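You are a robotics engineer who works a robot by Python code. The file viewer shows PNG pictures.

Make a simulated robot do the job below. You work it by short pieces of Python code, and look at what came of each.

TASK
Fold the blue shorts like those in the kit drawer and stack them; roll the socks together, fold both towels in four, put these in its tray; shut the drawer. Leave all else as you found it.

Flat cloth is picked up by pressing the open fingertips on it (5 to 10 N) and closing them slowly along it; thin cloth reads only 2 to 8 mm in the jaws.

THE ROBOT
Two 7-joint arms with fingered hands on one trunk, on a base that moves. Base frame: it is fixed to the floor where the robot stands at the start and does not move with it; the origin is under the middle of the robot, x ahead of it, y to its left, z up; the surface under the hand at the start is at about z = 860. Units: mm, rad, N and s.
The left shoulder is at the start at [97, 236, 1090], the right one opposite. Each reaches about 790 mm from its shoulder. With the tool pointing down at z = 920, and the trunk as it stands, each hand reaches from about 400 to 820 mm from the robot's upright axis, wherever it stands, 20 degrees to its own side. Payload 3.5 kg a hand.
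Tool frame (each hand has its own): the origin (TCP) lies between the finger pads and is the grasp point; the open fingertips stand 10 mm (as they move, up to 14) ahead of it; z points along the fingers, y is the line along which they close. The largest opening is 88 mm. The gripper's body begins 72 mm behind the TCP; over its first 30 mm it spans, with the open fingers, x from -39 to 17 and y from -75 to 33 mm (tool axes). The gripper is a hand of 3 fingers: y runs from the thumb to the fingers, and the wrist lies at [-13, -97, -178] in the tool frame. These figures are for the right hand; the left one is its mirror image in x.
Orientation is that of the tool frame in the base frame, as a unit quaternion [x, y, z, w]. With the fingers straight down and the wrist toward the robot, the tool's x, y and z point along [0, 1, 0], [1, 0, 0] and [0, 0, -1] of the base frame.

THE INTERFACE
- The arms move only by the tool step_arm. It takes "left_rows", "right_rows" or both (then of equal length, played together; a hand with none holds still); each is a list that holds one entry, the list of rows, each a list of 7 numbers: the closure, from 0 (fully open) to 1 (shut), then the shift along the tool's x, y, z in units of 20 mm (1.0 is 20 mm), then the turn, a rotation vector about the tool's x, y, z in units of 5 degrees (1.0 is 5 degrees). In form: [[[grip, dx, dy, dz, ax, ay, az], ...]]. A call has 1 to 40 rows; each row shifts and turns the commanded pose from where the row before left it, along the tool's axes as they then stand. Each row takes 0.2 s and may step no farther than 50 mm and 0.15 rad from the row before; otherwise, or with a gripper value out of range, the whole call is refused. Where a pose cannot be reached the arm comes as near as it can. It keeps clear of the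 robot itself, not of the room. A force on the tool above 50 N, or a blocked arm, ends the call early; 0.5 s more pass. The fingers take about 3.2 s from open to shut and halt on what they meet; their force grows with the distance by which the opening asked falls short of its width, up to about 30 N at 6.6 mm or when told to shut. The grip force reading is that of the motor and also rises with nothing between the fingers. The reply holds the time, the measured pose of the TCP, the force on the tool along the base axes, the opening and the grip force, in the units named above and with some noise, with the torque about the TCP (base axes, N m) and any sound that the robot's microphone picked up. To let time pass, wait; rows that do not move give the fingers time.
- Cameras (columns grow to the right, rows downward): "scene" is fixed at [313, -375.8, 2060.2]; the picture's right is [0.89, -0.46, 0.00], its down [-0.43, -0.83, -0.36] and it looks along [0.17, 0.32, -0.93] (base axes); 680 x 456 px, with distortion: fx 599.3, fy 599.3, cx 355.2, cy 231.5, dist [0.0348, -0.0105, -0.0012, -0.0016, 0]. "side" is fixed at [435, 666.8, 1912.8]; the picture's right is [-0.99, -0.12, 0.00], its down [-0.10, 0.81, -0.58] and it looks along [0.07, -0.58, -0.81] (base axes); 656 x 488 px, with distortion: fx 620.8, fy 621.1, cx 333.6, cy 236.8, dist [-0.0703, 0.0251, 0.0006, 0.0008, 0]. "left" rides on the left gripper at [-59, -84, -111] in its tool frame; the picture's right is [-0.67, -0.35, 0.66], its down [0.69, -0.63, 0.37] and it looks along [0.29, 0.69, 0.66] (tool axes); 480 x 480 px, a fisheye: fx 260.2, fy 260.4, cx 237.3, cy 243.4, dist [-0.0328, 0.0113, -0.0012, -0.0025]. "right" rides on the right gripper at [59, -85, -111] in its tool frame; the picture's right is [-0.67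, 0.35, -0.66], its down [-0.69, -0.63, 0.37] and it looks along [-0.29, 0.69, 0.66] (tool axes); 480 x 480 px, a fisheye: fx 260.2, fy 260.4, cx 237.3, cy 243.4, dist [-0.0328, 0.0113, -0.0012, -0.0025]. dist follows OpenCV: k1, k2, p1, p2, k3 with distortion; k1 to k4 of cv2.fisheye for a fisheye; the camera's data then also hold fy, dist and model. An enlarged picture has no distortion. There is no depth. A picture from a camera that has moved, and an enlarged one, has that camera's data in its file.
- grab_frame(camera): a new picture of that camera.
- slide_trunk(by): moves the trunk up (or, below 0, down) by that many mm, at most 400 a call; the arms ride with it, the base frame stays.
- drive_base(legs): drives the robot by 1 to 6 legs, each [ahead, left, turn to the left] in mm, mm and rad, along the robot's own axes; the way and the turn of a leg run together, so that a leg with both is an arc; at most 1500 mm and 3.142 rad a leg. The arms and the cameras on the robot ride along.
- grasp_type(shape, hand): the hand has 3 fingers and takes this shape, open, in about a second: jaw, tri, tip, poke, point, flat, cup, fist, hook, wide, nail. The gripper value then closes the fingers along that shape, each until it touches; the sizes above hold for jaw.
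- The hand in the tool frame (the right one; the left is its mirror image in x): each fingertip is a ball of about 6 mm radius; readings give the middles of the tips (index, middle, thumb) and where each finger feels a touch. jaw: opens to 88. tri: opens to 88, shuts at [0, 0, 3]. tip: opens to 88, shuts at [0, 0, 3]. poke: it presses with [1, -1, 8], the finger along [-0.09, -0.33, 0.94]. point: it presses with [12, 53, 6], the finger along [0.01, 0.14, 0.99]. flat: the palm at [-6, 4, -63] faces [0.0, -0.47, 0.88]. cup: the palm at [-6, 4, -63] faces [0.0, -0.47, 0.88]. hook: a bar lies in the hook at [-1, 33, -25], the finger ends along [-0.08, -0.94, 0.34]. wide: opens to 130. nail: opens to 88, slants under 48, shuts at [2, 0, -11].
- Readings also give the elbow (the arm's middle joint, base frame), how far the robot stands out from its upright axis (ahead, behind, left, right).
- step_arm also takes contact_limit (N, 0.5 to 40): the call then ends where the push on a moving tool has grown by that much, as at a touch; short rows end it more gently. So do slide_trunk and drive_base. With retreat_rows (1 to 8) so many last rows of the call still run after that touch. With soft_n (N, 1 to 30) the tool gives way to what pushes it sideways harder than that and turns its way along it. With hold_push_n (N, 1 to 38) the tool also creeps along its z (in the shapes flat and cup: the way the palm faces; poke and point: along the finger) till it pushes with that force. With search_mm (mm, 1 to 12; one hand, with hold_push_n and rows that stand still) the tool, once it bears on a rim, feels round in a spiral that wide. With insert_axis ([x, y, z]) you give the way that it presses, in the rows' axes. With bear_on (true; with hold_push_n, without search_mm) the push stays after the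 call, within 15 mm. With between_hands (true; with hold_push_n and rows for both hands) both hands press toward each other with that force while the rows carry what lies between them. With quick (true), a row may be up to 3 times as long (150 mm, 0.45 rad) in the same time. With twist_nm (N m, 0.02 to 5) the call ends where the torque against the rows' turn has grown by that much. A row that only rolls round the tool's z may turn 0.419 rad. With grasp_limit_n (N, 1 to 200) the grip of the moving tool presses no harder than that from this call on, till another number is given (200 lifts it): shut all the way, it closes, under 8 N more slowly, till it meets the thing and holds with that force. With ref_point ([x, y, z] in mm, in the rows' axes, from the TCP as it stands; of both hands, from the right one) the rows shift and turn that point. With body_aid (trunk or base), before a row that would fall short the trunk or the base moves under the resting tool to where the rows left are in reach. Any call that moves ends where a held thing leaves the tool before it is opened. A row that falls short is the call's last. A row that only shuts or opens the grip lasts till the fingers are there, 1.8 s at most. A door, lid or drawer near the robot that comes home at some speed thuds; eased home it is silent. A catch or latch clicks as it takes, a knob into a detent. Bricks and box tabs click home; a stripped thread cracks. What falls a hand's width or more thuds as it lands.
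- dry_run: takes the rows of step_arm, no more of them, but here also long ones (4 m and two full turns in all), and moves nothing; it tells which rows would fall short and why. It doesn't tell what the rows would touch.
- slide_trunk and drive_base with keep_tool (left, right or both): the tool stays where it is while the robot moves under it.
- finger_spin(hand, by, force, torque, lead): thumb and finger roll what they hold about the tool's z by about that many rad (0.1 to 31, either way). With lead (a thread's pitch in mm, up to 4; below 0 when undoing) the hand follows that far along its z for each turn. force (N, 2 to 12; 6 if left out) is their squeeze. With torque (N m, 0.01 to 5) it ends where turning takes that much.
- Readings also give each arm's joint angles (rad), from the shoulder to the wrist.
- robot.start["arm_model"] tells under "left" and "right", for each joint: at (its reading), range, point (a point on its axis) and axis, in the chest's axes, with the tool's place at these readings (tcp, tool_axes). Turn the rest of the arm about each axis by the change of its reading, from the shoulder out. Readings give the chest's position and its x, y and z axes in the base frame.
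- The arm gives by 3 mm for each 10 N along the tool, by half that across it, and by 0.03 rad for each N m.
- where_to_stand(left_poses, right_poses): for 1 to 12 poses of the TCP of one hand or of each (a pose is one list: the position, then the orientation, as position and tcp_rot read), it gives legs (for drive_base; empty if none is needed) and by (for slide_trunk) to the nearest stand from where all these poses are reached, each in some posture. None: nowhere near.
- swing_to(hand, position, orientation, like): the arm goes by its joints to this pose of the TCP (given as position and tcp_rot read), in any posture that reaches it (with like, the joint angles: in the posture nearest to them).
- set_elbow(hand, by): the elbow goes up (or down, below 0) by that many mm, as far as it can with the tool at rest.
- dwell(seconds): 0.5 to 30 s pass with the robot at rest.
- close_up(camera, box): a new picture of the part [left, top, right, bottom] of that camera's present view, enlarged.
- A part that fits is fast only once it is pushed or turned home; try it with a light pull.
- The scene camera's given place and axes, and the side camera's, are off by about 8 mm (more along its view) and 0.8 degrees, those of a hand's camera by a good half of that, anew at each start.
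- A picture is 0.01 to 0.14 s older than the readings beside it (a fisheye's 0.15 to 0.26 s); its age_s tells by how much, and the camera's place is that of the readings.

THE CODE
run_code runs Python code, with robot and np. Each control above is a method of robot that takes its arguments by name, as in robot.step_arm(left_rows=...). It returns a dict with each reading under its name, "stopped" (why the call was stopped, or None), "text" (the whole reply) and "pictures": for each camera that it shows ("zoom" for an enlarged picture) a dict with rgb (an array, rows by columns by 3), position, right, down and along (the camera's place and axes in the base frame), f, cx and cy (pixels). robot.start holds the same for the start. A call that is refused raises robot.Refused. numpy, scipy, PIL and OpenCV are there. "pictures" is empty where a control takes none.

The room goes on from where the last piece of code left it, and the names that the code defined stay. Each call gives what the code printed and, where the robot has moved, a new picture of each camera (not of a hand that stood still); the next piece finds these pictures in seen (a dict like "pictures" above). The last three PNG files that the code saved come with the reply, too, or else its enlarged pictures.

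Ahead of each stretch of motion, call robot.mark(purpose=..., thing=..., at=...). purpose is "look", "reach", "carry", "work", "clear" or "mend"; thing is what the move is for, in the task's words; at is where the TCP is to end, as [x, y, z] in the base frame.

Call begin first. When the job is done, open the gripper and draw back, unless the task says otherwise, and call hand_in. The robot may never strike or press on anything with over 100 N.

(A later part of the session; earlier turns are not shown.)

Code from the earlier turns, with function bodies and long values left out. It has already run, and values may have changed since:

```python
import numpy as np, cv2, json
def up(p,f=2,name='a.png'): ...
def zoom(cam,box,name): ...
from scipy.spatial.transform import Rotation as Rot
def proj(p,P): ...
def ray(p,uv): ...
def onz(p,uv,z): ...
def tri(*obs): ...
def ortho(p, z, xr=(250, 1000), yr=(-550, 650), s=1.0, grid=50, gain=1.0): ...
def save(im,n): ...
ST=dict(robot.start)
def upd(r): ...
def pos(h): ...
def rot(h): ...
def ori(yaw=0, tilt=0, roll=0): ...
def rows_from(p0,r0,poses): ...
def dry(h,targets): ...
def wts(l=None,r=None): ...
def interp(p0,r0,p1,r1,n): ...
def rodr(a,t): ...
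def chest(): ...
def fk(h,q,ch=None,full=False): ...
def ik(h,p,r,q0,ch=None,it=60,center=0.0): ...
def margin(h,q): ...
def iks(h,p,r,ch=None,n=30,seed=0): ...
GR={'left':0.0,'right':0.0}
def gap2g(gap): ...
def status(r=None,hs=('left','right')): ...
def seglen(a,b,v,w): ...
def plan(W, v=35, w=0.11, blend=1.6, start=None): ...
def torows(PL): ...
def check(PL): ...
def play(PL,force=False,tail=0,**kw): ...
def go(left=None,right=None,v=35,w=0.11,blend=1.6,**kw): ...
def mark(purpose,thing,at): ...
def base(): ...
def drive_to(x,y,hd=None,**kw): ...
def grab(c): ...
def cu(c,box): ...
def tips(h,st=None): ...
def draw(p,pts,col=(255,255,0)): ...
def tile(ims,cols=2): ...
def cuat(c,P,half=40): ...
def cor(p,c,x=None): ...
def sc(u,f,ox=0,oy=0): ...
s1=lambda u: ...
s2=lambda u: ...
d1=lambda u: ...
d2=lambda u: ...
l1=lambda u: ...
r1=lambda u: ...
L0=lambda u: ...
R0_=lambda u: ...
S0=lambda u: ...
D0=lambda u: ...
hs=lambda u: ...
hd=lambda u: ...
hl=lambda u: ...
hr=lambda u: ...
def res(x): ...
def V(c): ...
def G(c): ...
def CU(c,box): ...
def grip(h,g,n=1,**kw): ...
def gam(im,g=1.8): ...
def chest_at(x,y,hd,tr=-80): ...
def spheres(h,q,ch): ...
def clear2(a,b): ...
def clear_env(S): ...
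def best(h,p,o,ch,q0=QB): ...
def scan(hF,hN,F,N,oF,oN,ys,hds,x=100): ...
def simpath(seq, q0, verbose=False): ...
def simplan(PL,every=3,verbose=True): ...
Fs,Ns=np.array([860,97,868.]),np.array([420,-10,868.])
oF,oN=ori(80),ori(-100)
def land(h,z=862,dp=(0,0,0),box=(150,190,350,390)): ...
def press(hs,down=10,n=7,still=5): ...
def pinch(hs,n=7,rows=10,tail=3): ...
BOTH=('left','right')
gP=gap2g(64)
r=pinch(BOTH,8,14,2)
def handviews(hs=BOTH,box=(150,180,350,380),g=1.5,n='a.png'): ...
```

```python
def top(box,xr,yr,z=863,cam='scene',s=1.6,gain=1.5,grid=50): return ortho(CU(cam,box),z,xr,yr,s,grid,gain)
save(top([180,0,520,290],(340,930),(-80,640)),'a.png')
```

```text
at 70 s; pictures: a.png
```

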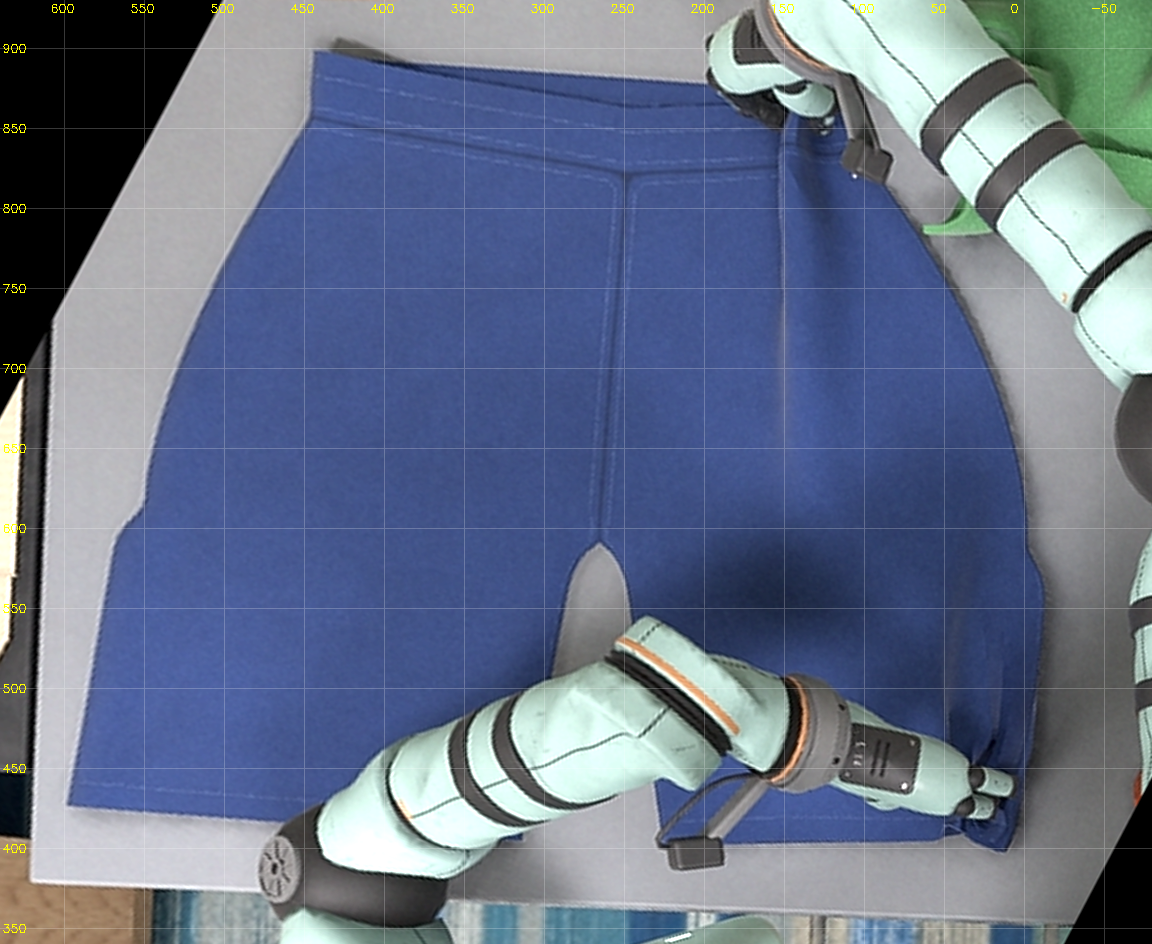

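```python
def mirror(P,A,B):
    P=np.array(P,float);A=np.array(A,float);d=np.array(B,float)-A;d/=np.linalg.norm(d); v=P[:2]-A; m=A+2*(v@d)*d-v; return m
print(mirror(pos('right'),(590,265),(821,248)),mirror(pos('left'),(590,265),(821,248)))
b0=base(); c0=chest_at(b0[0],b0[1],np.degrees(b0[2]))
for dy,hd in ((170,27.1),(190,27.1),(150,32)):
    c1=chest_at(90,b0[1]+dy,hd); print(dy,hd)
    simpath([(c0,{'right':((851,140,905),ori(80)),'left':((438,90,985),ori(-97))}),
         (c0,{'right':((852,163,922),ori(80)),'left':((450,190,1062),ori(-92,10))}),
         (c1,{'right':((858,335,922),ori(80)),'left':((456,362,1062),ori(-92,10))}),
         (c1,{'right':((866,360,885),ori(86)),'left':((469,517,888),ori(-88,35))}),
         (c1,{'right':((866,410,900),ori(86,0,-10)),'left':((472,570,900),ori(-88,35))})],{h:ST[h+'_joint angles'] for h in BOTH},True)
```

```text
[866.33560857 359.66621062] [468.56685182 516.89075116]
170 27.1
({'right': (0, 0.68, np.float64(0.71), 53), 'left': (0, 0.33, np.float64(1.83), 117)}, 141) [[1.7, 0.8, -0.6, 0.7, 2.0, -1.7, -0.2], [1.9, 0.5, -0.8, 1.8, 2.5, -1.7, 0.2]]
({'right': (0, 0.5, np.float64(0.53), 52), 'left': (0, 0.04, np.float64(1.71), 135)}, 229) [[1.8, 0.7, -0.4, 0.5, 1.8, -1.8, -0.2], [1.9, 0.8, -0.6, 1.7, 2.8, -1.9, 0.1]]
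({'right': (0, 0.42, np.float64(0.45), 46), 'left': (0, 0.04, np.float64(1.7), 135)}, 219) [[1.8, 0.6, -0.3, 0.5, 1.7, -1.8, -0.2], [1.9, 0.8, -0.6, 1.7, 2.8, -1.9, 0.1]]
({'right': (16, 0.42, np.float64(0.45), 48), 'left': (29, 0.02, np.float64(1.57), 6)}, 360) [[1.8, 0.5, 0.1, 0.5, 1.4, -1.9, -0.4], [1.1, 0.7, -0.0, 1.6, 2.8, -2.2, -0.2]]
({'right': (12, 0.44, np.float64(0.47), 68), 'left': (74, 0.02, np.float64(1.38), 5)}, 362) [[1.8, 0.4, 0.1, 0.5, 1.1, -1.7, -0.4], [1.1, 0.7, -0.0, 1.4, 2.8, -2.2, -0.3]]
190 27.1
({'right': (0, 0.68, np.float64(0.71), 53), 'left': (0, 0.33, np.float64(1.83), 117)}, 141) [[1.7, 0.8, -0.6, 0.7, 2.0, -1.7, -0.2], [1.9, 0.5, -0.8, 1.8, 2.5, -1.7, 0.2]]
({'right': (0, 0.5, np.float64(0.53), 52), 'left': (0, 0.04, np.float64(1.71), 135)}, 229) [[1.8, 0.7, -0.4, 0.5, 1.8, -1.8, -0.2], [1.9, 0.8, -0.6, 1.7, 2.8, -1.9, 0.1]]
({'right': (0, 0.56, np.float64(0.59), 46), 'left': (0, 0.09, np.float64(1.71), 133)}, 222) [[1.8, 0.7, -0.3, 0.6, 1.8, -1.9, -0.2], [1.9, 0.7, -0.6, 1.7, 2.8, -1.9, 0.1]]
({'right': (11, 0.02, np.float64(0.05), 38), 'left': (0, 0.02, np.float64(1.63), 15)}, 344) [[2.0, 0.5, 0.1, 0.1, 1.3, -1.7, -0.6], [1.1, 0.7, -0.2, 1.6, 2.8, -2.1, -0.3]]
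({'right': (10, 0.21, np.float64(0.24), 57), 'left': (54, 0.02, np.float64(1.45), 14)}, 367) [[1.9, 0.4, 0.1, 0.2, 1.1, -1.6, -0.6], [1.1, 0.8, -0.1, 1.5, 2.8, -2.1, -0.4]]
150 32
({'right': (0, 0.68, np.float64(0.71), 53), 'left': (0, 0.33, np.float64(1.83), 117)}, 141) [[1.7, 0.8, -0.6, 0.7, 2.0, -1.7, -0.2], [1.9, 0.5, -0.8, 1.8, 2.5, -1.7, 0.2]]
({'right': (0, 0.5, np.float64(0.53), 52), 'left': (0, 0.04, np.float64(1.71), 135)}, 229) [[1.8, 0.7, -0.4, 0.5, 1.8, -1.8, -0.2], [1.9, 0.8, -0.6, 1.7, 2.8, -1.9, 0.1]]
({'right': (0, 0.61, np.float64(0.65), 46), 'left': (0, 0.02, np.float64(1.58), 129)}, 240) [[1.7, 0.7, -0.3, 0.6, 1.8, -1.8, -0.1], [1.9, 0.6, -0.5, 1.6, 2.8, -2.0, 0.1]]
({'right': (10, 0.15, np.float64(0.19), 35), 'left': (34, 0.02, np.float64(1.41), 1)}, 362) [[1.9, 0.6, -0.0, 0.2, 1.4, -1.7, -0.5], [1.1, 0.5, 0.0, 1.4, 2.8, -2.4, -0.1]]
({'right': (3, 0.11, np.float64(0.14), 56), 'left': (83, 0.02, np.float64(1.22), 10)}, 369) [[2.0, 0.5, -0.0, 0.1, 1.2, -1.5, -0.6], [1.2, 0.6, -0.0, 1.2, 2.8, -2.4, -0.2]]
at 70 s; pictures: none, as the robot has not moved
```

```python
for dy,hd,yl,tl_ in ((190,25,-80,0),(190,25,-75,10),(190,22,-80,15),(200,20,-80,15)):
    c1=chest_at(92,b0[1]+dy,hd); print(dy,hd,yl,tl_)
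    def carry(P): 
        d=np.array(P,float)-np.r_[b0[:2],0]; return Rot.from_euler('z',hd-np.degrees(b0[2]),degrees=True).apply(d)+[92,b0[1]+dy,0]
    FA,NA=(850,165,920),(450,185,1058); dh=hd-np.degrees(b0[2]); print(carry(FA).round(),carry(NA).round())
    o=simpath([(c0,{'right':((851,140,905),ori(80,0,-5)),'left':((438,90,985),ori(-92))}),
         (c0,{'right':(FA,ori(82,0,-12)),'left':(NA,ori(yl,0))}),
         (c1,{'right':(carry(FA),ori(82+dh,0,-12)),'left':(carry(NA),ori(yl+dh,0))}),
         (c1,{'right':((866,360,886),ori(82,0,-18)),'left':((469,517,888),ori(yl,tl_))}),
         (c1,{'right':((864,410,895),ori(80,0,-28)),'left':((472,570,900),ori(yl+10,tl_))})],{h:ST[h+'_joint angles'] for h in BOTH})
    for x in o: print('   ',[(h,[float(v) for v in x[0][h]]) for h in x[0]],x[1])
```

```text
190 25 -80 0
[860. 327. 920.] [ 461.  362. 1058.]
    [('right', [0.0, 0.83, 0.86, 64.0]), ('left', [0.0, 0.38, 1.87, 118.0])] 150
    [('right', [0.0, 0.88, 0.92, 79.0]), ('left', [0.0, 0.16, 1.77, 173.0])] 249
    [('right', [0.0, 0.88, 0.92, 71.0]), ('left', [0.0, 0.16, 1.77, 169.0])] 247
    [('right', [0.0, 0.88, 0.92, 52.0]), ('left', [0.0, 0.3, 1.9, 76.0])] 325
    [('right', [0.0, 0.91, 0.95, 53.0]), ('left', [0.0, 0.29, 1.83, 88.0])] 303
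190 25 -75 10
[860. 327. 920.] [ 461.  362. 1058.]
    [('right', [0.0, 0.83, 0.86, 64.0]), ('left', [0.0, 0.38, 1.87, 118.0])] 150
    [('right', [0.0, 0.88, 0.92, 79.0]), ('left', [0.0, 0.21, 1.81, 177.0])] 249
    [('right', [0.0, 0.88, 0.92, 71.0]), ('left', [0.0, 0.21, 1.81, 172.0])] 247
    [('right', [0.0, 0.88, 0.92, 52.0]), ('left', [0.0, 0.32, 1.91, 72.0])] 330
    [('right', [0.0, 0.91, 0.95, 53.0]), ('left', [0.0, 0.32, 1.85, 84.0])] 308
190 22 -80 15
[866. 287. 920.] [ 470.  342. 1058.]
    [('right', [0.0, 0.83, 0.86, 64.0]), ('left', [0.0, 0.38, 1.87, 118.0])] 150
    [('right', [0.0, 0.88, 0.92, 79.0]), ('left', [0.0, 0.16, 1.77, 173.0])] 249
    [('right', [0.0, 0.88, 0.92, 68.0]), ('left', [0.0, 0.16, 1.77, 161.0])] 247
    [('right', [0.0, 0.76, 0.79, 61.0]), ('left', [0.0, 0.21, 1.9, 69.0])] 332
    [('right', [0.0, 0.78, 0.82, 62.0]), ('left', [0.0, 0.21, 1.84, 81.0])] 311
200 20 -80 15
[869. 269. 920.] [ 475.  339. 1058.]
    [('right', [0.0, 0.83, 0.86, 64.0]), ('left', [0.0, 0.38, 1.87, 118.0])] 150
    [('right', [0.0, 0.88, 0.92, 79.0]), ('left', [0.0, 0.16, 1.77, 173.0])] 249
    [('right', [0.0, 0.88, 0.92, 67.0]), ('left', [0.0, 0.16, 1.77, 156.0])] 247
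    [('right', [0.0, 0.71, 0.74, 65.0]), ('left', [0.0, 0.22, 1.95, 69.0])] 332
    [('right', [0.0, 0.74, 0.78, 65.0]), ('left', [0.0, 0.22, 1.89, 81.0])] 311
at 70 s; pictures: none, as the robot has not moved
```

```python
mark('work','blue shorts',[469,517,886])
PL=plan({'right':[((850,138,905),ori(80,0,-5),1),((851,185,940),ori(82,0,-14),1)],'left':[((437,80,975),ori(-94),1),((447,195,1068),ori(-80),1)]},v=24,blend=4)
print(check(PL),simplan(PL,verbose=False))
r=play(PL); status(r)
```

```text
['every row is in reach'] [115.38  21.33   0.12]
stopped: None | t 74.1 {"left joints allow a turn about the tool's z of": [0.175, -2.618], "right joints allow a turn about the tool's z of": [2.269, -0.175]}
left p [446.6, 194.8, 1064.4] F [1.4, 0.7, -1.0] gap 1.4 gf 30.1 q [1.99, 0.84, -0.66, 1.78, 2.74, -1.9, 0.35] el [306.0, 479.0, 1074.0]
right p [852.2, 185.2, 934.9] F [-1.4, -1.5, -0.2] gap 3.4 gf 30.5 q [1.84, 0.82, -0.88, 0.88, 1.91, -1.48, -0.18] el [613.0, -104.0, 1026.0]
base [87.0, 1.8, 0.473] trunk [-88.0, 366.0]
at 74 s; pictures: scene, right, left, side
```

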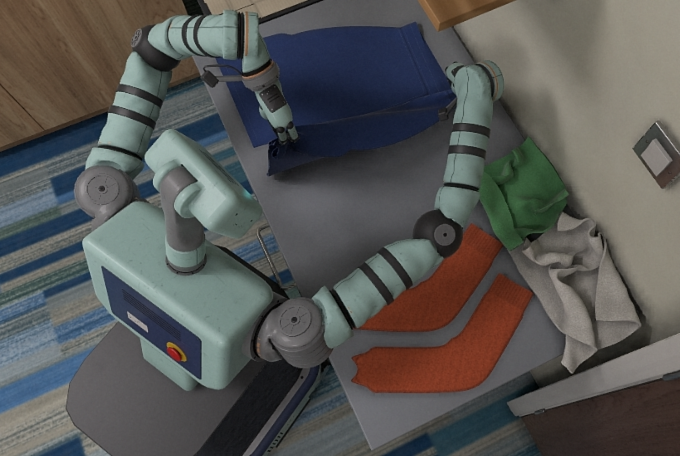

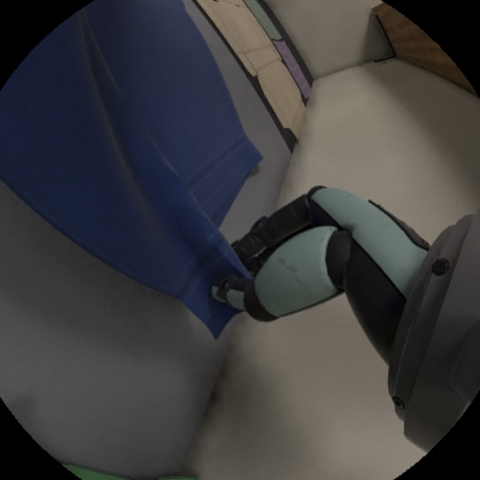

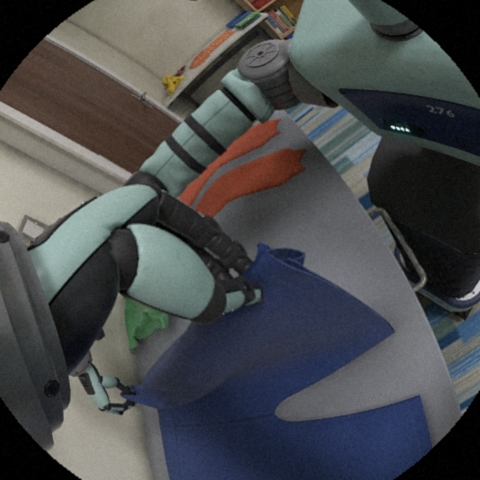

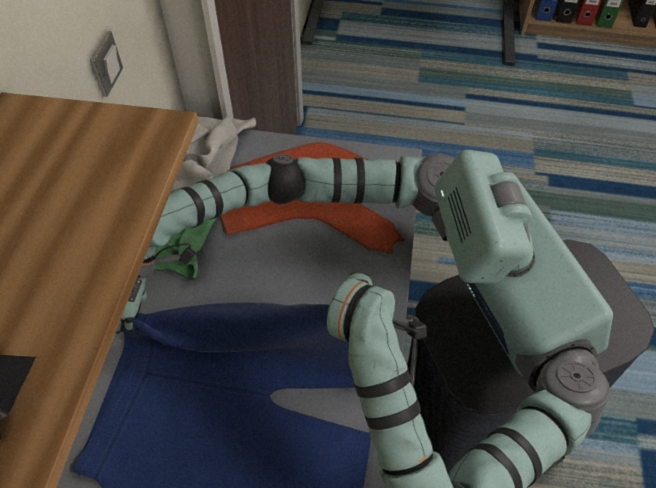

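```python
mark('work','blue shorts',[469,517,886])
r=drive_to(86,200,np.radians(22)); status(r)
```

```text
stopped: None | t 76.3 {}
left p [462.5, 359.9, 1064.3] F [0.2, 0.7, -0.6] gap 1.4 gf 30.1 q [1.99, 0.83, -0.66, 1.78, 2.74, -1.9, 0.35] el [347.0, 655.0, 1074.0]
right p [866.1, 315.9, 934.9] F [-1.0, 0.4, 0.5] gap 3.4 gf 29.6 q [1.84, 0.82, -0.88, 0.87, 1.91, -1.48, -0.18] el [602.0, 50.0, 1027.0]
base [85.1, 194.3, 0.386] trunk [-88.0, 367.0]
at 76 s; pictures: scene, right, left, side
```

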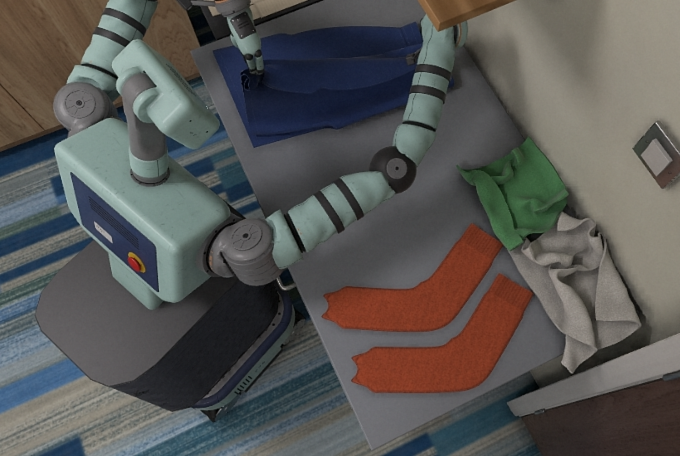

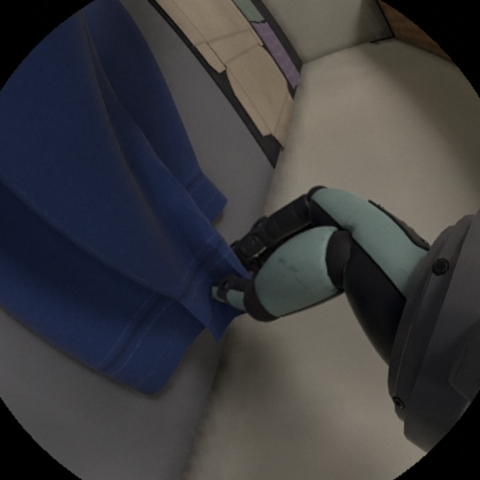

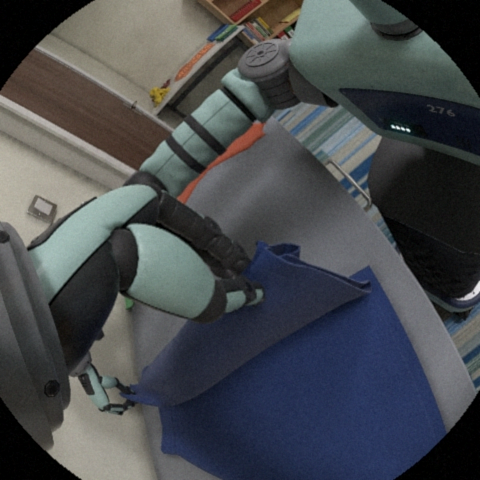

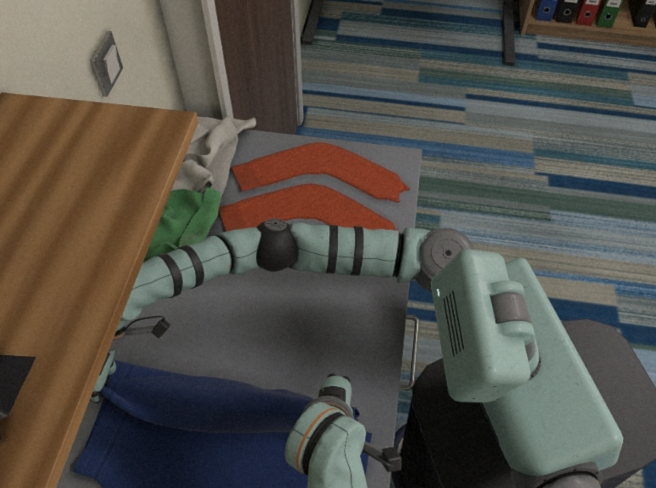

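```python
for tl_,yl in ((15,-80),(30,-75),(45,-75)):
  for tr_ in (0,-15,-30):
    PL=plan({'right':[((866,345,918),ori(82,tr_/2,-20),1),((866,362,890),ori(84,tr_,-26),1)],'left':[((466,450,995),ori(yl,tl_/2),1),((469,520,893),ori(yl,tl_),1)]},v=22,blend=4)
    print(tl_,yl,tr_,[c[:150] for c in check(PL)],simplan(PL,verbose=False))
```

```text
15 -80 0 ['every row is in reach'] [2.5284e+02 7.2100e+01 1.3000e-01]
15 -80 -15 ['every row is in reach'] [2.5162e+02 7.3320e+01 1.3000e-01]
15 -80 -30 ['right hand would fall short: row 9, 10, 11, 12 (row 9: the arm is stretched; short by 5.0 mm and 0.035 rad; the last pose is in reach with the trunk m'] [2.2305e+02 6.9560e+01 2.0000e-02]
30 -75 0 ['every row is in reach'] [2.531e+02 4.669e+01 1.400e-01]
30 -75 -15 ['every row is in reach'] [2.5188e+02 4.6690e+01 1.4000e-01]
30 -75 -30 ['right hand would fall short: row 9, 10, 11, 12 (row 9: the arm is stretched; short by 5.0 mm and 0.035 rad; the last pose is in reach with the trunk m'] [2.2974e+02 4.6690e+01 2.0000e-02]
45 -75 0 ['every row is in reach'] [2.5341e+02 1.6660e+01 1.4000e-01]
45 -75 -15 ['every row is in reach'] [2.5219e+02 1.6660e+01 1.4000e-01]
45 -75 -30 ['right hand would fall short: row 9, 10, 11, 12 (row 9: the arm is stretched; short by 5.0 mm and 0.035 rad; the last pose is in reach with the trunk m'] [2.3625e+02 1.6660e+01 2.0000e-02]
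at 76 s; pictures: scene, side
```

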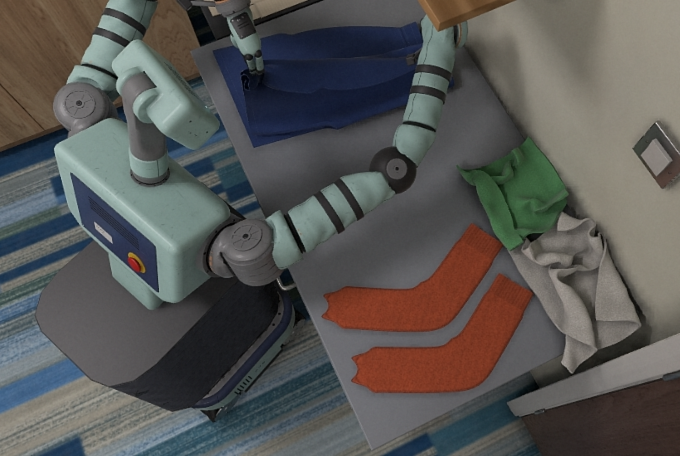

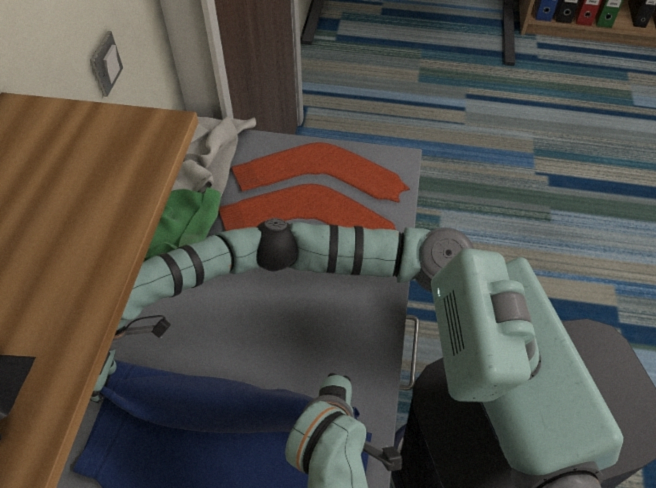

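```python
np.set_printoptions(suppress=True)
mark('work','blue shorts',[469,520,893])
r=go(right=[((866,345,918),ori(82,-8,-20),1),((866,362,890),ori(84,-16,-26),1)],left=[((466,450,995),ori(-78,19),1),((469,520,893),ori(-78,38),1)],v=22,blend=4); status(r)
save(top([180,0,520,200],(340,930),(180,640)),'a.png')
```

```text
stopped: None | t 80.1 {"left joints allow a turn about the tool's z of": [0.175, -2.793], "right joints allow a turn about the tool's z of": [2.094, 0.0]}
left p [468.8, 520.6, 893.8] F [1.0, -3.2, 0.7] gap 1.4 gf 30.1 q [0.87, 0.9, -0.05, 1.84, 2.73, -1.71, -0.39] el [191.0, 716.0, 834.0]
right p [865.5, 361.2, 889.2] F [0.6, 1.2, 2.1] gap 3.7 gf 29.7 q [1.9, 0.59, -1.0, 0.69, 1.72, -1.49, -0.36] el [589.0, 121.0, 1023.0]
base [85.1, 194.2, 0.386] trunk [-88.0, 367.0]
at 80 s; pictures: scene, right, left, side, a.png
```

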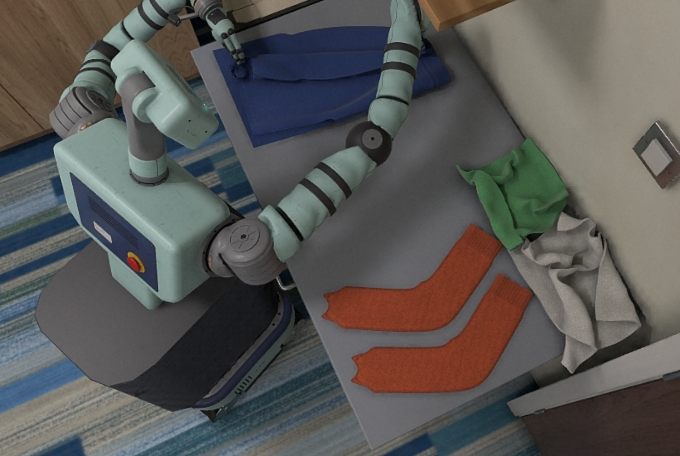

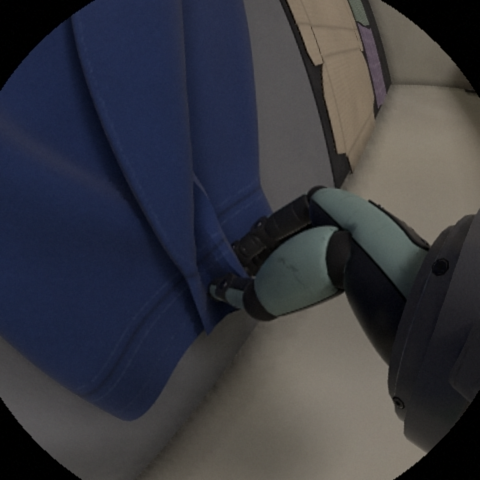

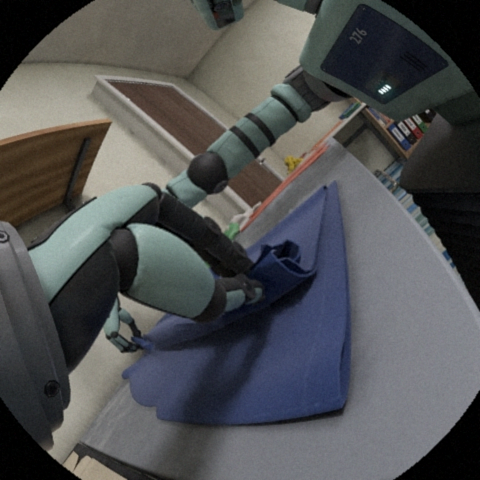

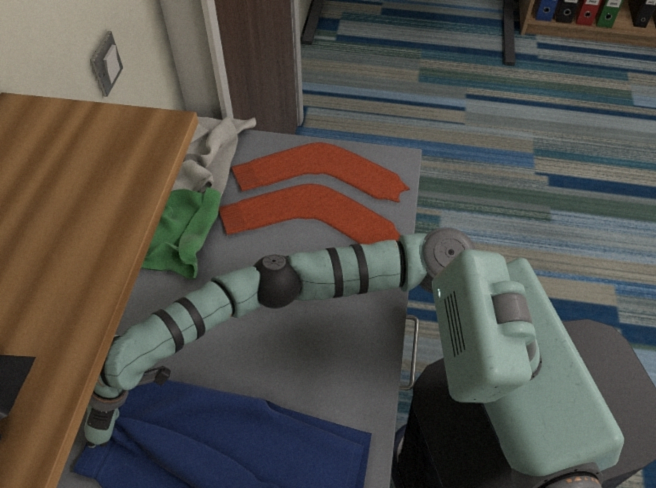

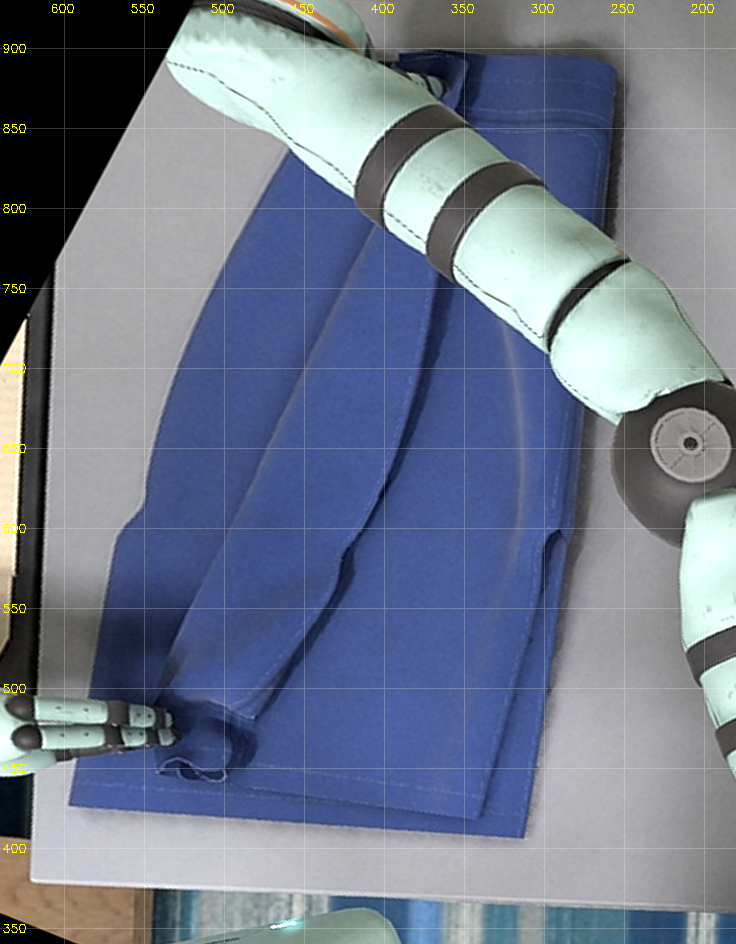

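```python
oL,oR=rot('left'),rot('right')
mark('work','blue shorts',[460,503,890])
r=go(right=[((862,353,890),oR,1)],left=[((460,503,890),oL,1)],v=12)
mark('clear','blue shorts',[462,560,940])
g=gap2g(40)
r=upd(robot.step_arm(left_rows=[[[g,0,0,0,0,0,0]]],right_rows=[[[g,0,0,0,0,0,0]]])); GR.update(left=g,right=g); status(r)
handviews(box=(100,130,400,430))
```

```text
stopped: None | t 82.5 {'left_mean force': [3.07, -0.05, 1.34], 'right_mean force': [2.13, 1.55, 1.3], "left joints allow a turn about the tool's z of": [0.175, -2.793], "right joints allow a turn about the tool's z of": [2.269, -0.175]}
left p [460.0, 502.7, 890.0] F [2.8, -0.1, 1.3] gap 40.5 gf 0.0 q [0.83, 0.89, -0.05, 1.91, 2.68, -1.66, -0.37] el [186.0, 712.0, 826.0]
right p [862.0, 353.2, 889.6] F [2.5, 1.4, 1.2] gap 41.1 gf 0.2 q [1.88, 0.64, -1.0, 0.78, 1.72, -1.51, -0.31] el [594.0, 106.0, 1020.0]
base [85.1, 194.2, 0.386] trunk [-88.0, 367.0]
at 83 s; pictures: scene, right, left, side, a.png
```

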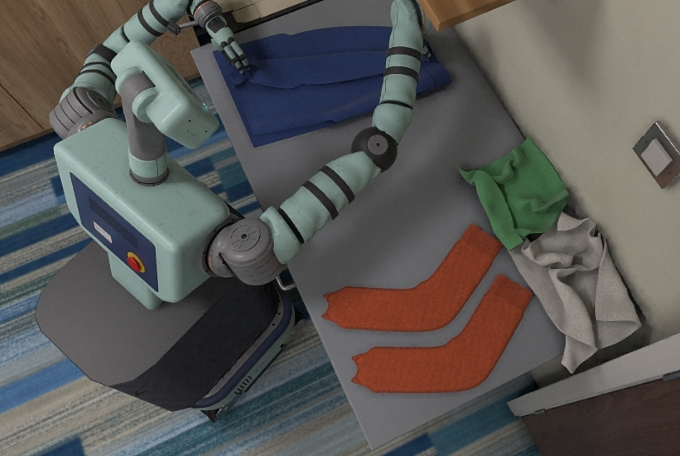

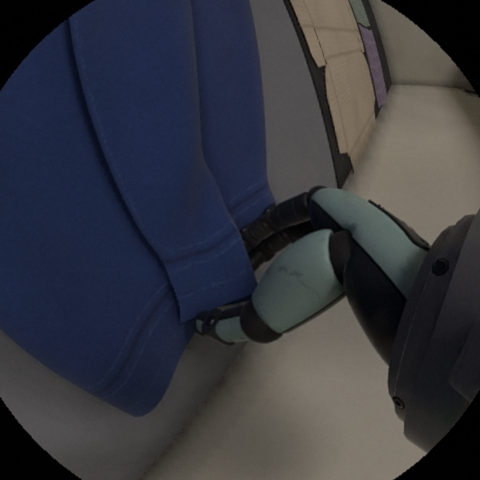

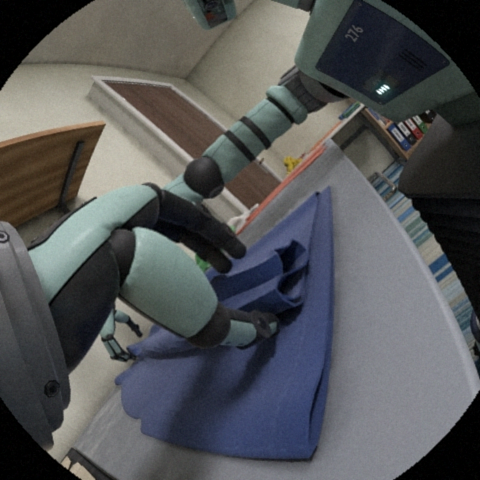

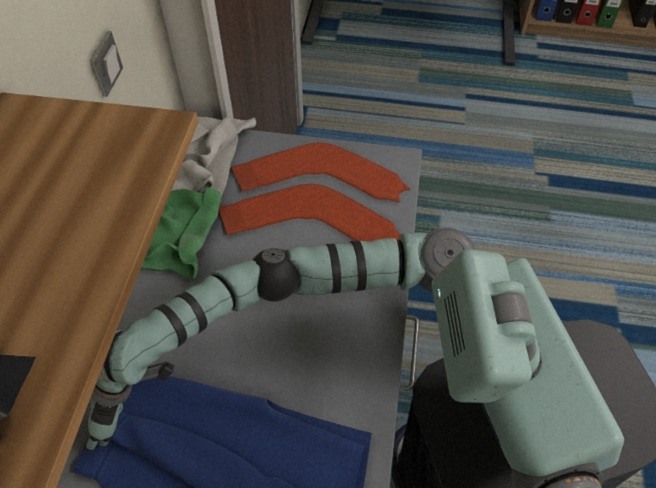

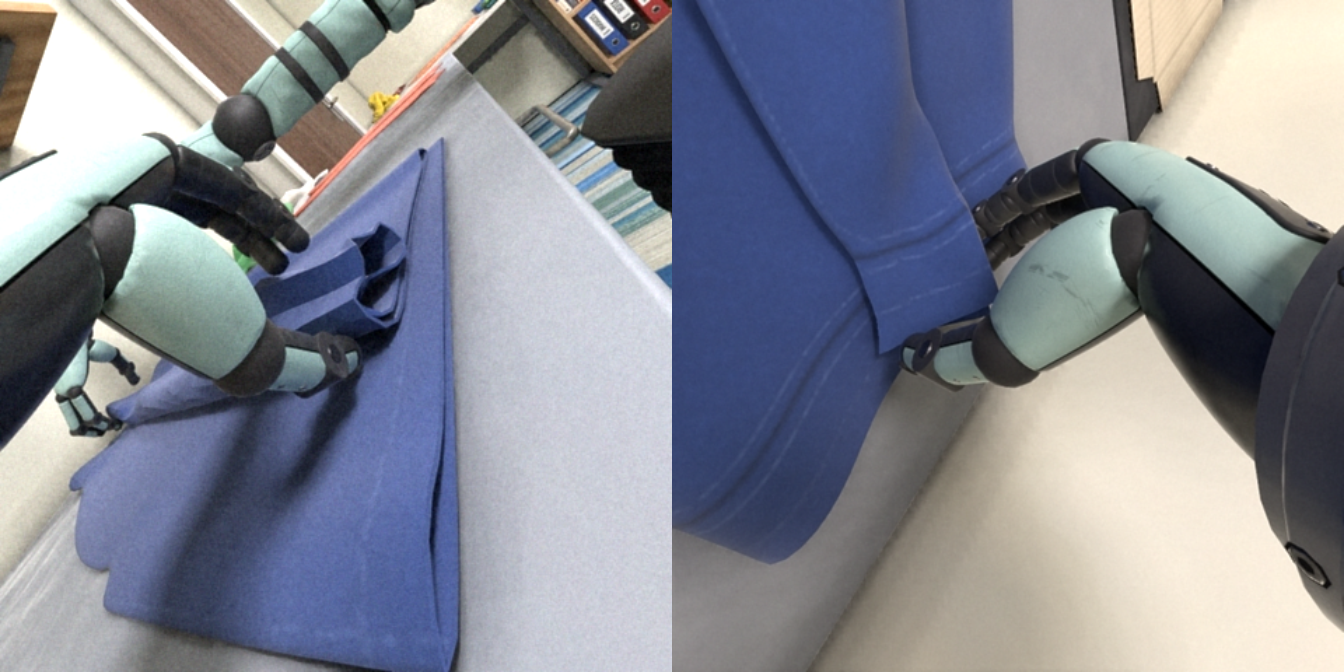

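```python
a=top([180,0,520,200],(380,930),(220,640),z=875); b=top([40,340,400,488],(380,930),(220,640),z=875,cam='side')
save(np.hstack([a,b]),'a.png')
save(np.hstack([ortho(V('right'),875,(600,930),(220,560),2,gain=1.7),ortho(V('left'),875,(380,710),(300,640),2,gain=1.4)]),'b.png')
print(tips('left').round(),tips('right').round())
```

```text
[[459. 480. 903.]
 [474. 482. 903.]
 [456. 522. 872.]] [[862. 378. 878.]
 [874. 377. 884.]
 [861. 326. 894.]]
at 83 s; pictures: a.png, b.png
```

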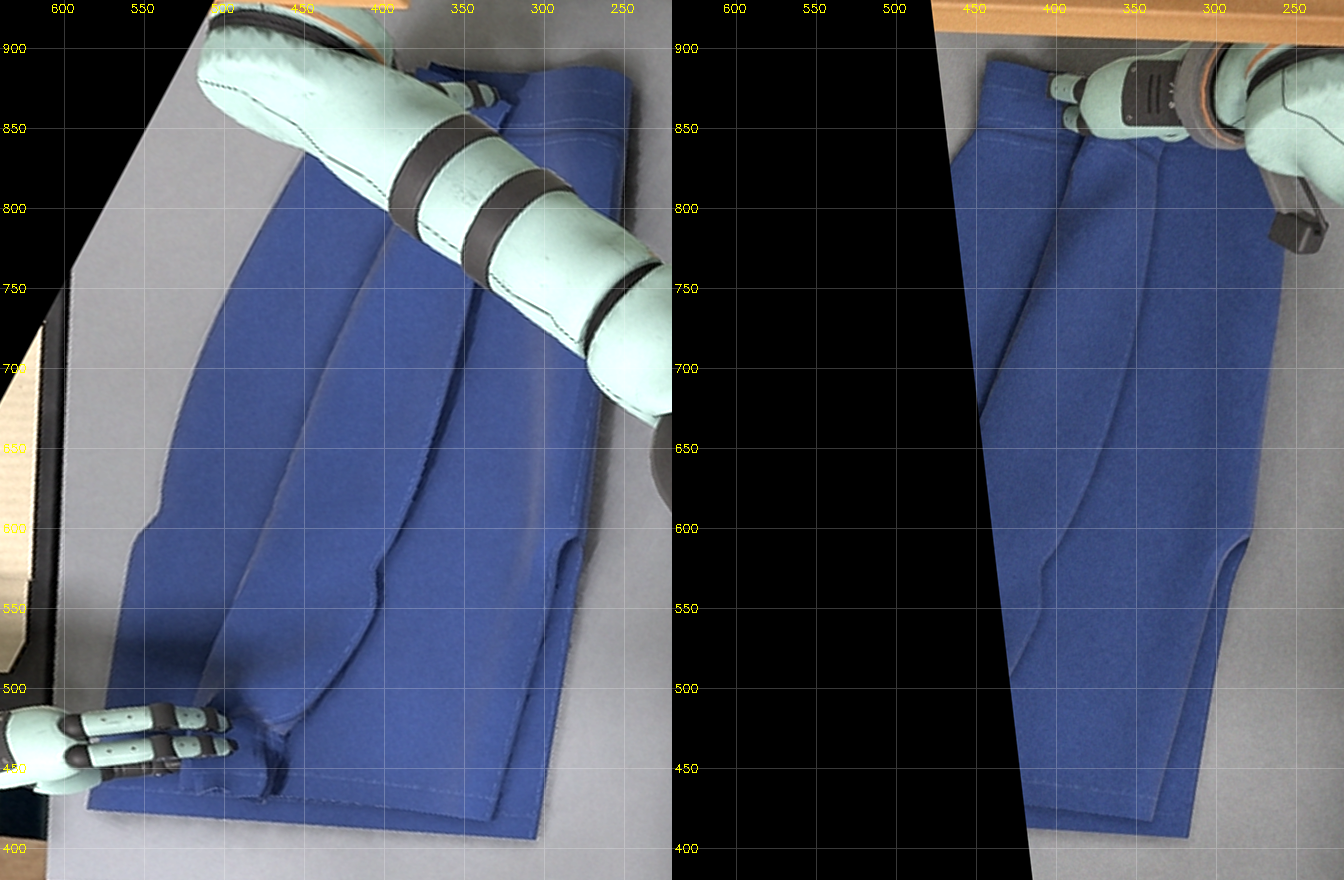

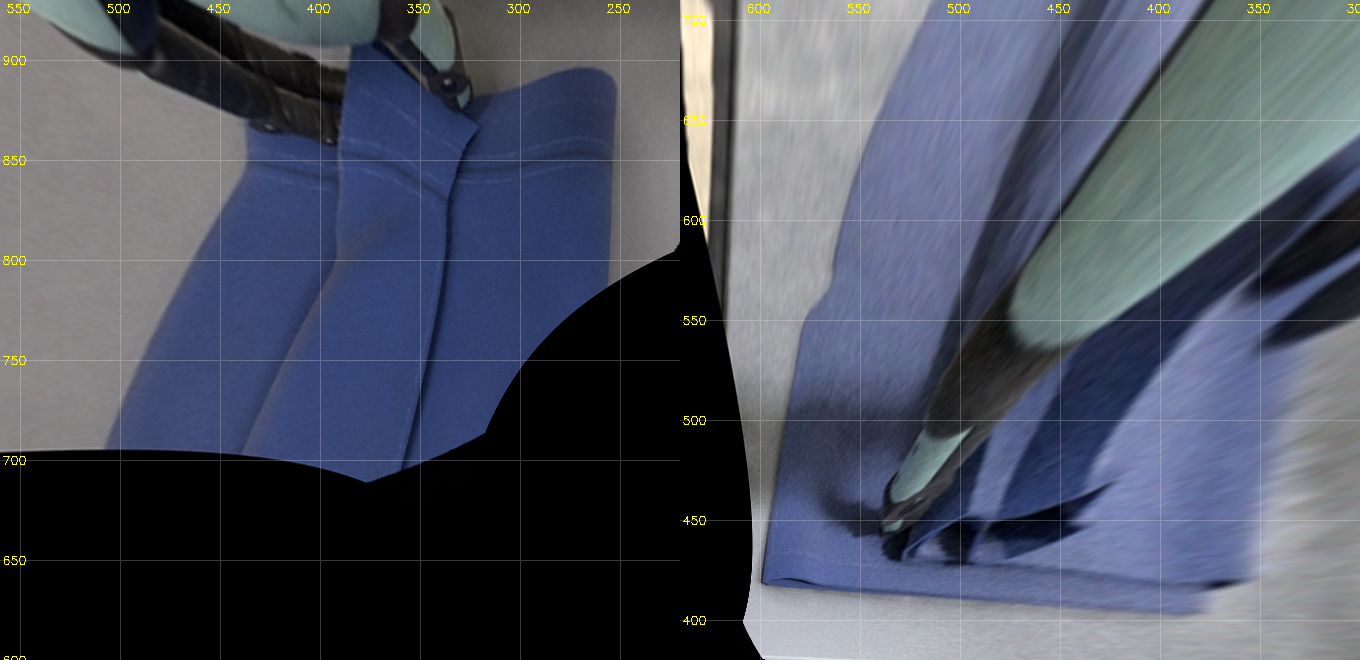

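```python
def tipsfor(h,gap):
    y=gap/2+6; sx=1 if h=='right' else -1
    return np.array([[5*sx,y,3],[-9*sx,y,3],[0,-y-0.5,2.5]])
def tcp_low(h,o,gap,P):
    T=o.apply(tipsfor(h,gap)); i=T[:,2].argmin(); return np.array(P,float)-T[i]+[0,0,6]
g=gap2g(5); oR=ori(80,8,-8); oL=ori(-78,0,0)
Ra,Rb=tcp_low('right',oR,5,(760,318,867)),tcp_low('right',ori(76,8,-22),5,(772,500,867)); La,Lb=tcp_low('left',oL,5,(520,392,867)),tcp_low('left',oL,5,(534,590,867))
g40=GR['left']
PL=plan({'right':[(pos('right')+[-8,0,28],rot('right'),g40),(Ra+[10,0,35],oR,g),(Ra,oR,g)],'left':[(pos('left')+[0,8,32],rot('left'),g40),(La+[0,10,40],oL,g),(La,oL,g)]},v=20,blend=2)
print(check(PL),simplan(PL,verbose=False), dry('right',[(Ra,oR),(Rb,ori(76,8,-22))])['text'], dry('left',[(La,oL),(Lb,oL)])['text'])
mark('mend','blue shorts',La)
r=play(PL,tail=2); status(r); handviews(box=(130,170,370,410))
```

```text
['every row is in reach'] [173.51  28.75   0.14] every row is in reach
right fingertips at the last pose, as now bent (base frame): [[776.0, 535.0, 876.0], [789.0, 531.0, 882.0], [768.0, 483.0, 870.0]] every row is in reach
left fingertips at the last pose, as now bent (base frame): [[538.0, 573.0, 873.0], [551.0, 576.0, 873.0], [531.0, 626.0, 874.0]]
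stopped: None | t 86.4 {'left_mean force': [0.4, 0.04, 1.24], 'right_mean force': [0.3, -0.51, 2.84], "left joints allow a turn about the tool's z of": [0.873, -2.967], "right joints allow a turn about the tool's z of": [2.094, -1.396]}
left p [523.1, 401.8, 876.0] F [0.7, -0.1, 1.3] gap 6.1 gf 0.0 q [1.48, 0.79, -0.66, 1.88, 2.25, -1.75, 0.12] el [327.0, 679.0, 928.0]
right p [761.2, 326.5, 877.1] F [0.0, -1.3, 2.0] gap 4.4 gf 0.1 q [1.54, 1.04, -0.83, 1.55, 1.84, -1.22, 0.09] el [595.0, -39.0, 972.0]
base [85.1, 194.2, 0.386] trunk [-88.0, 367.0]
at 86 s; pictures: scene, right, left, side, a.png
```

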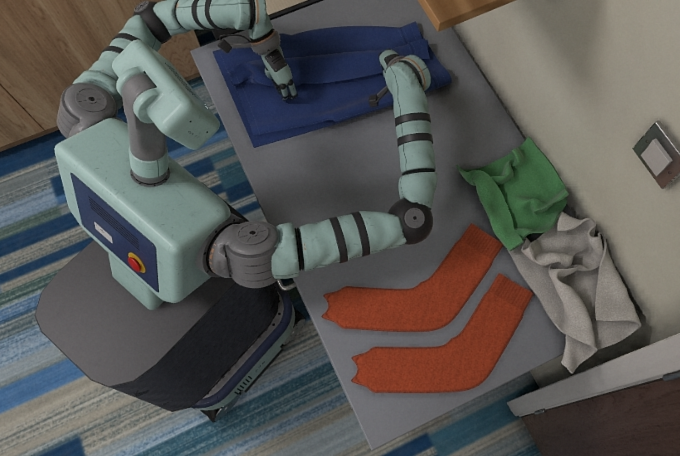

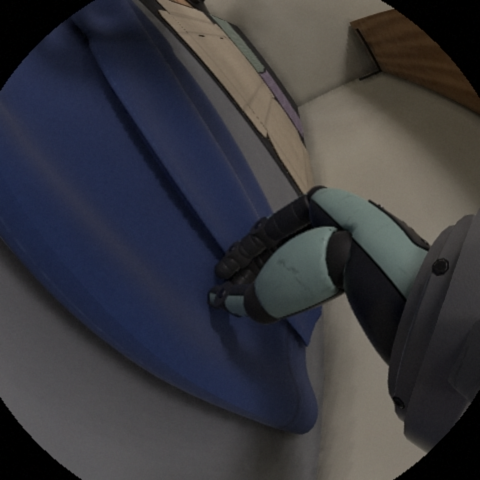

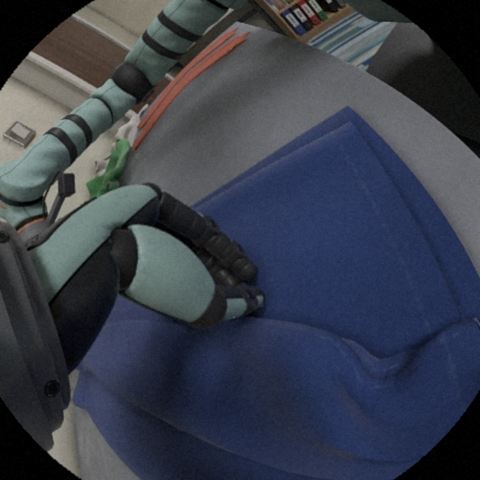

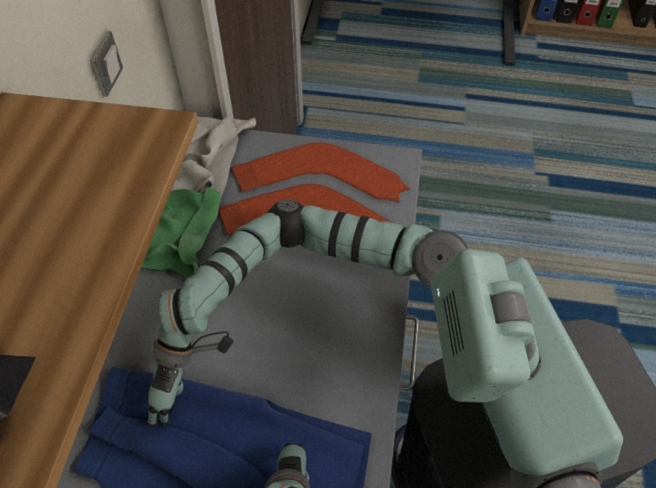

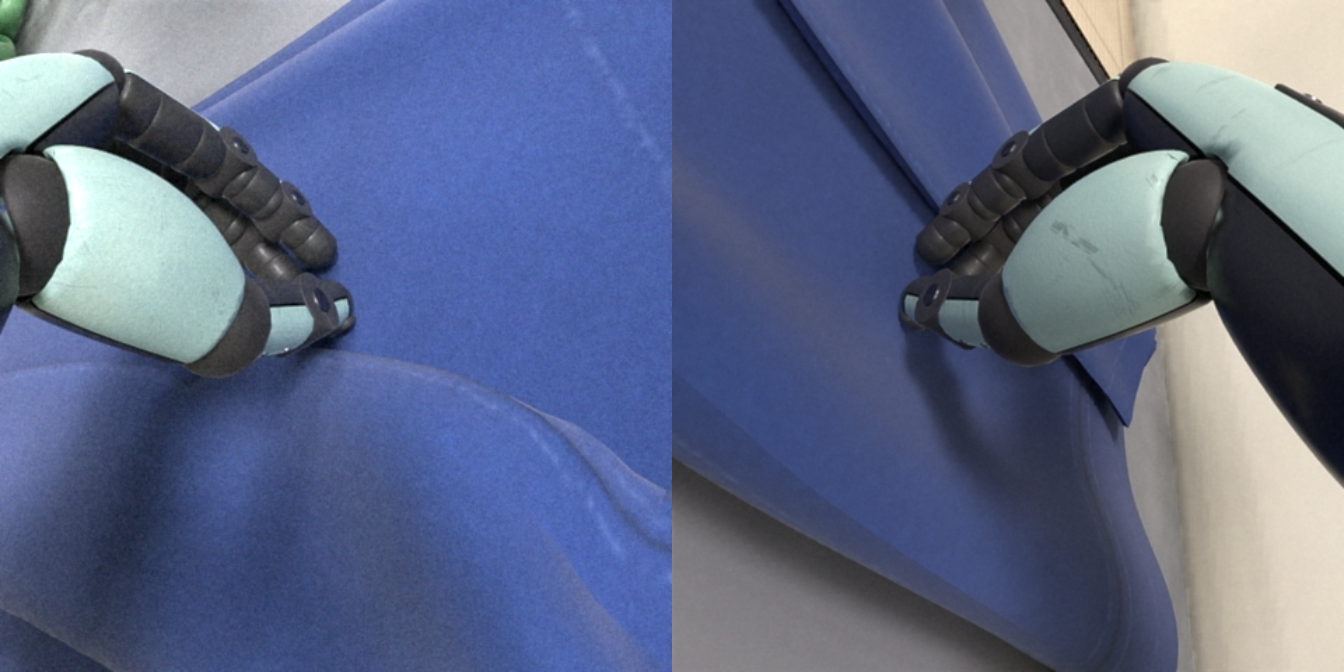

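```python
mark('mend','blue shorts',Lb)
r=go(right=[(pos('right')+[4,70,0.7],ori(79,8,-13),g)],left=[(pos('left')+[5,70,0],oL,g)],v=13); status(r)
a=top([180,0,520,200],(380,930),(220,640),z=868); b=top([40,340,400,488],(380,930),(220,640),z=868,cam='side')
save(np.hstack([a,b]),'a.png')
```

```text
stopped: None | t 88.3 {"left joints allow a turn about the tool's z of": [0.524, -3.142], "right joints allow a turn about the tool's z of": [2.094, -1.047]}
left p [528.4, 472.4, 876.0] F [0.0, -1.0, 1.1] gap 6.1 gf 0.0 q [1.43, 0.92, -0.6, 1.79, 2.39, -1.83, -0.03] el [296.0, 706.0, 934.0]
right p [765.0, 396.9, 878.1] F [0.6, -1.6, 0.1] gap 4.4 gf 0.2 q [1.64, 0.85, -0.9, 1.43, 1.63, -1.2, 0.19] el [603.0, 23.0, 974.0]
base [85.1, 194.2, 0.386] trunk [-88.0, 367.0]
at 88 s; pictures: scene, right, left, side, a.png
```

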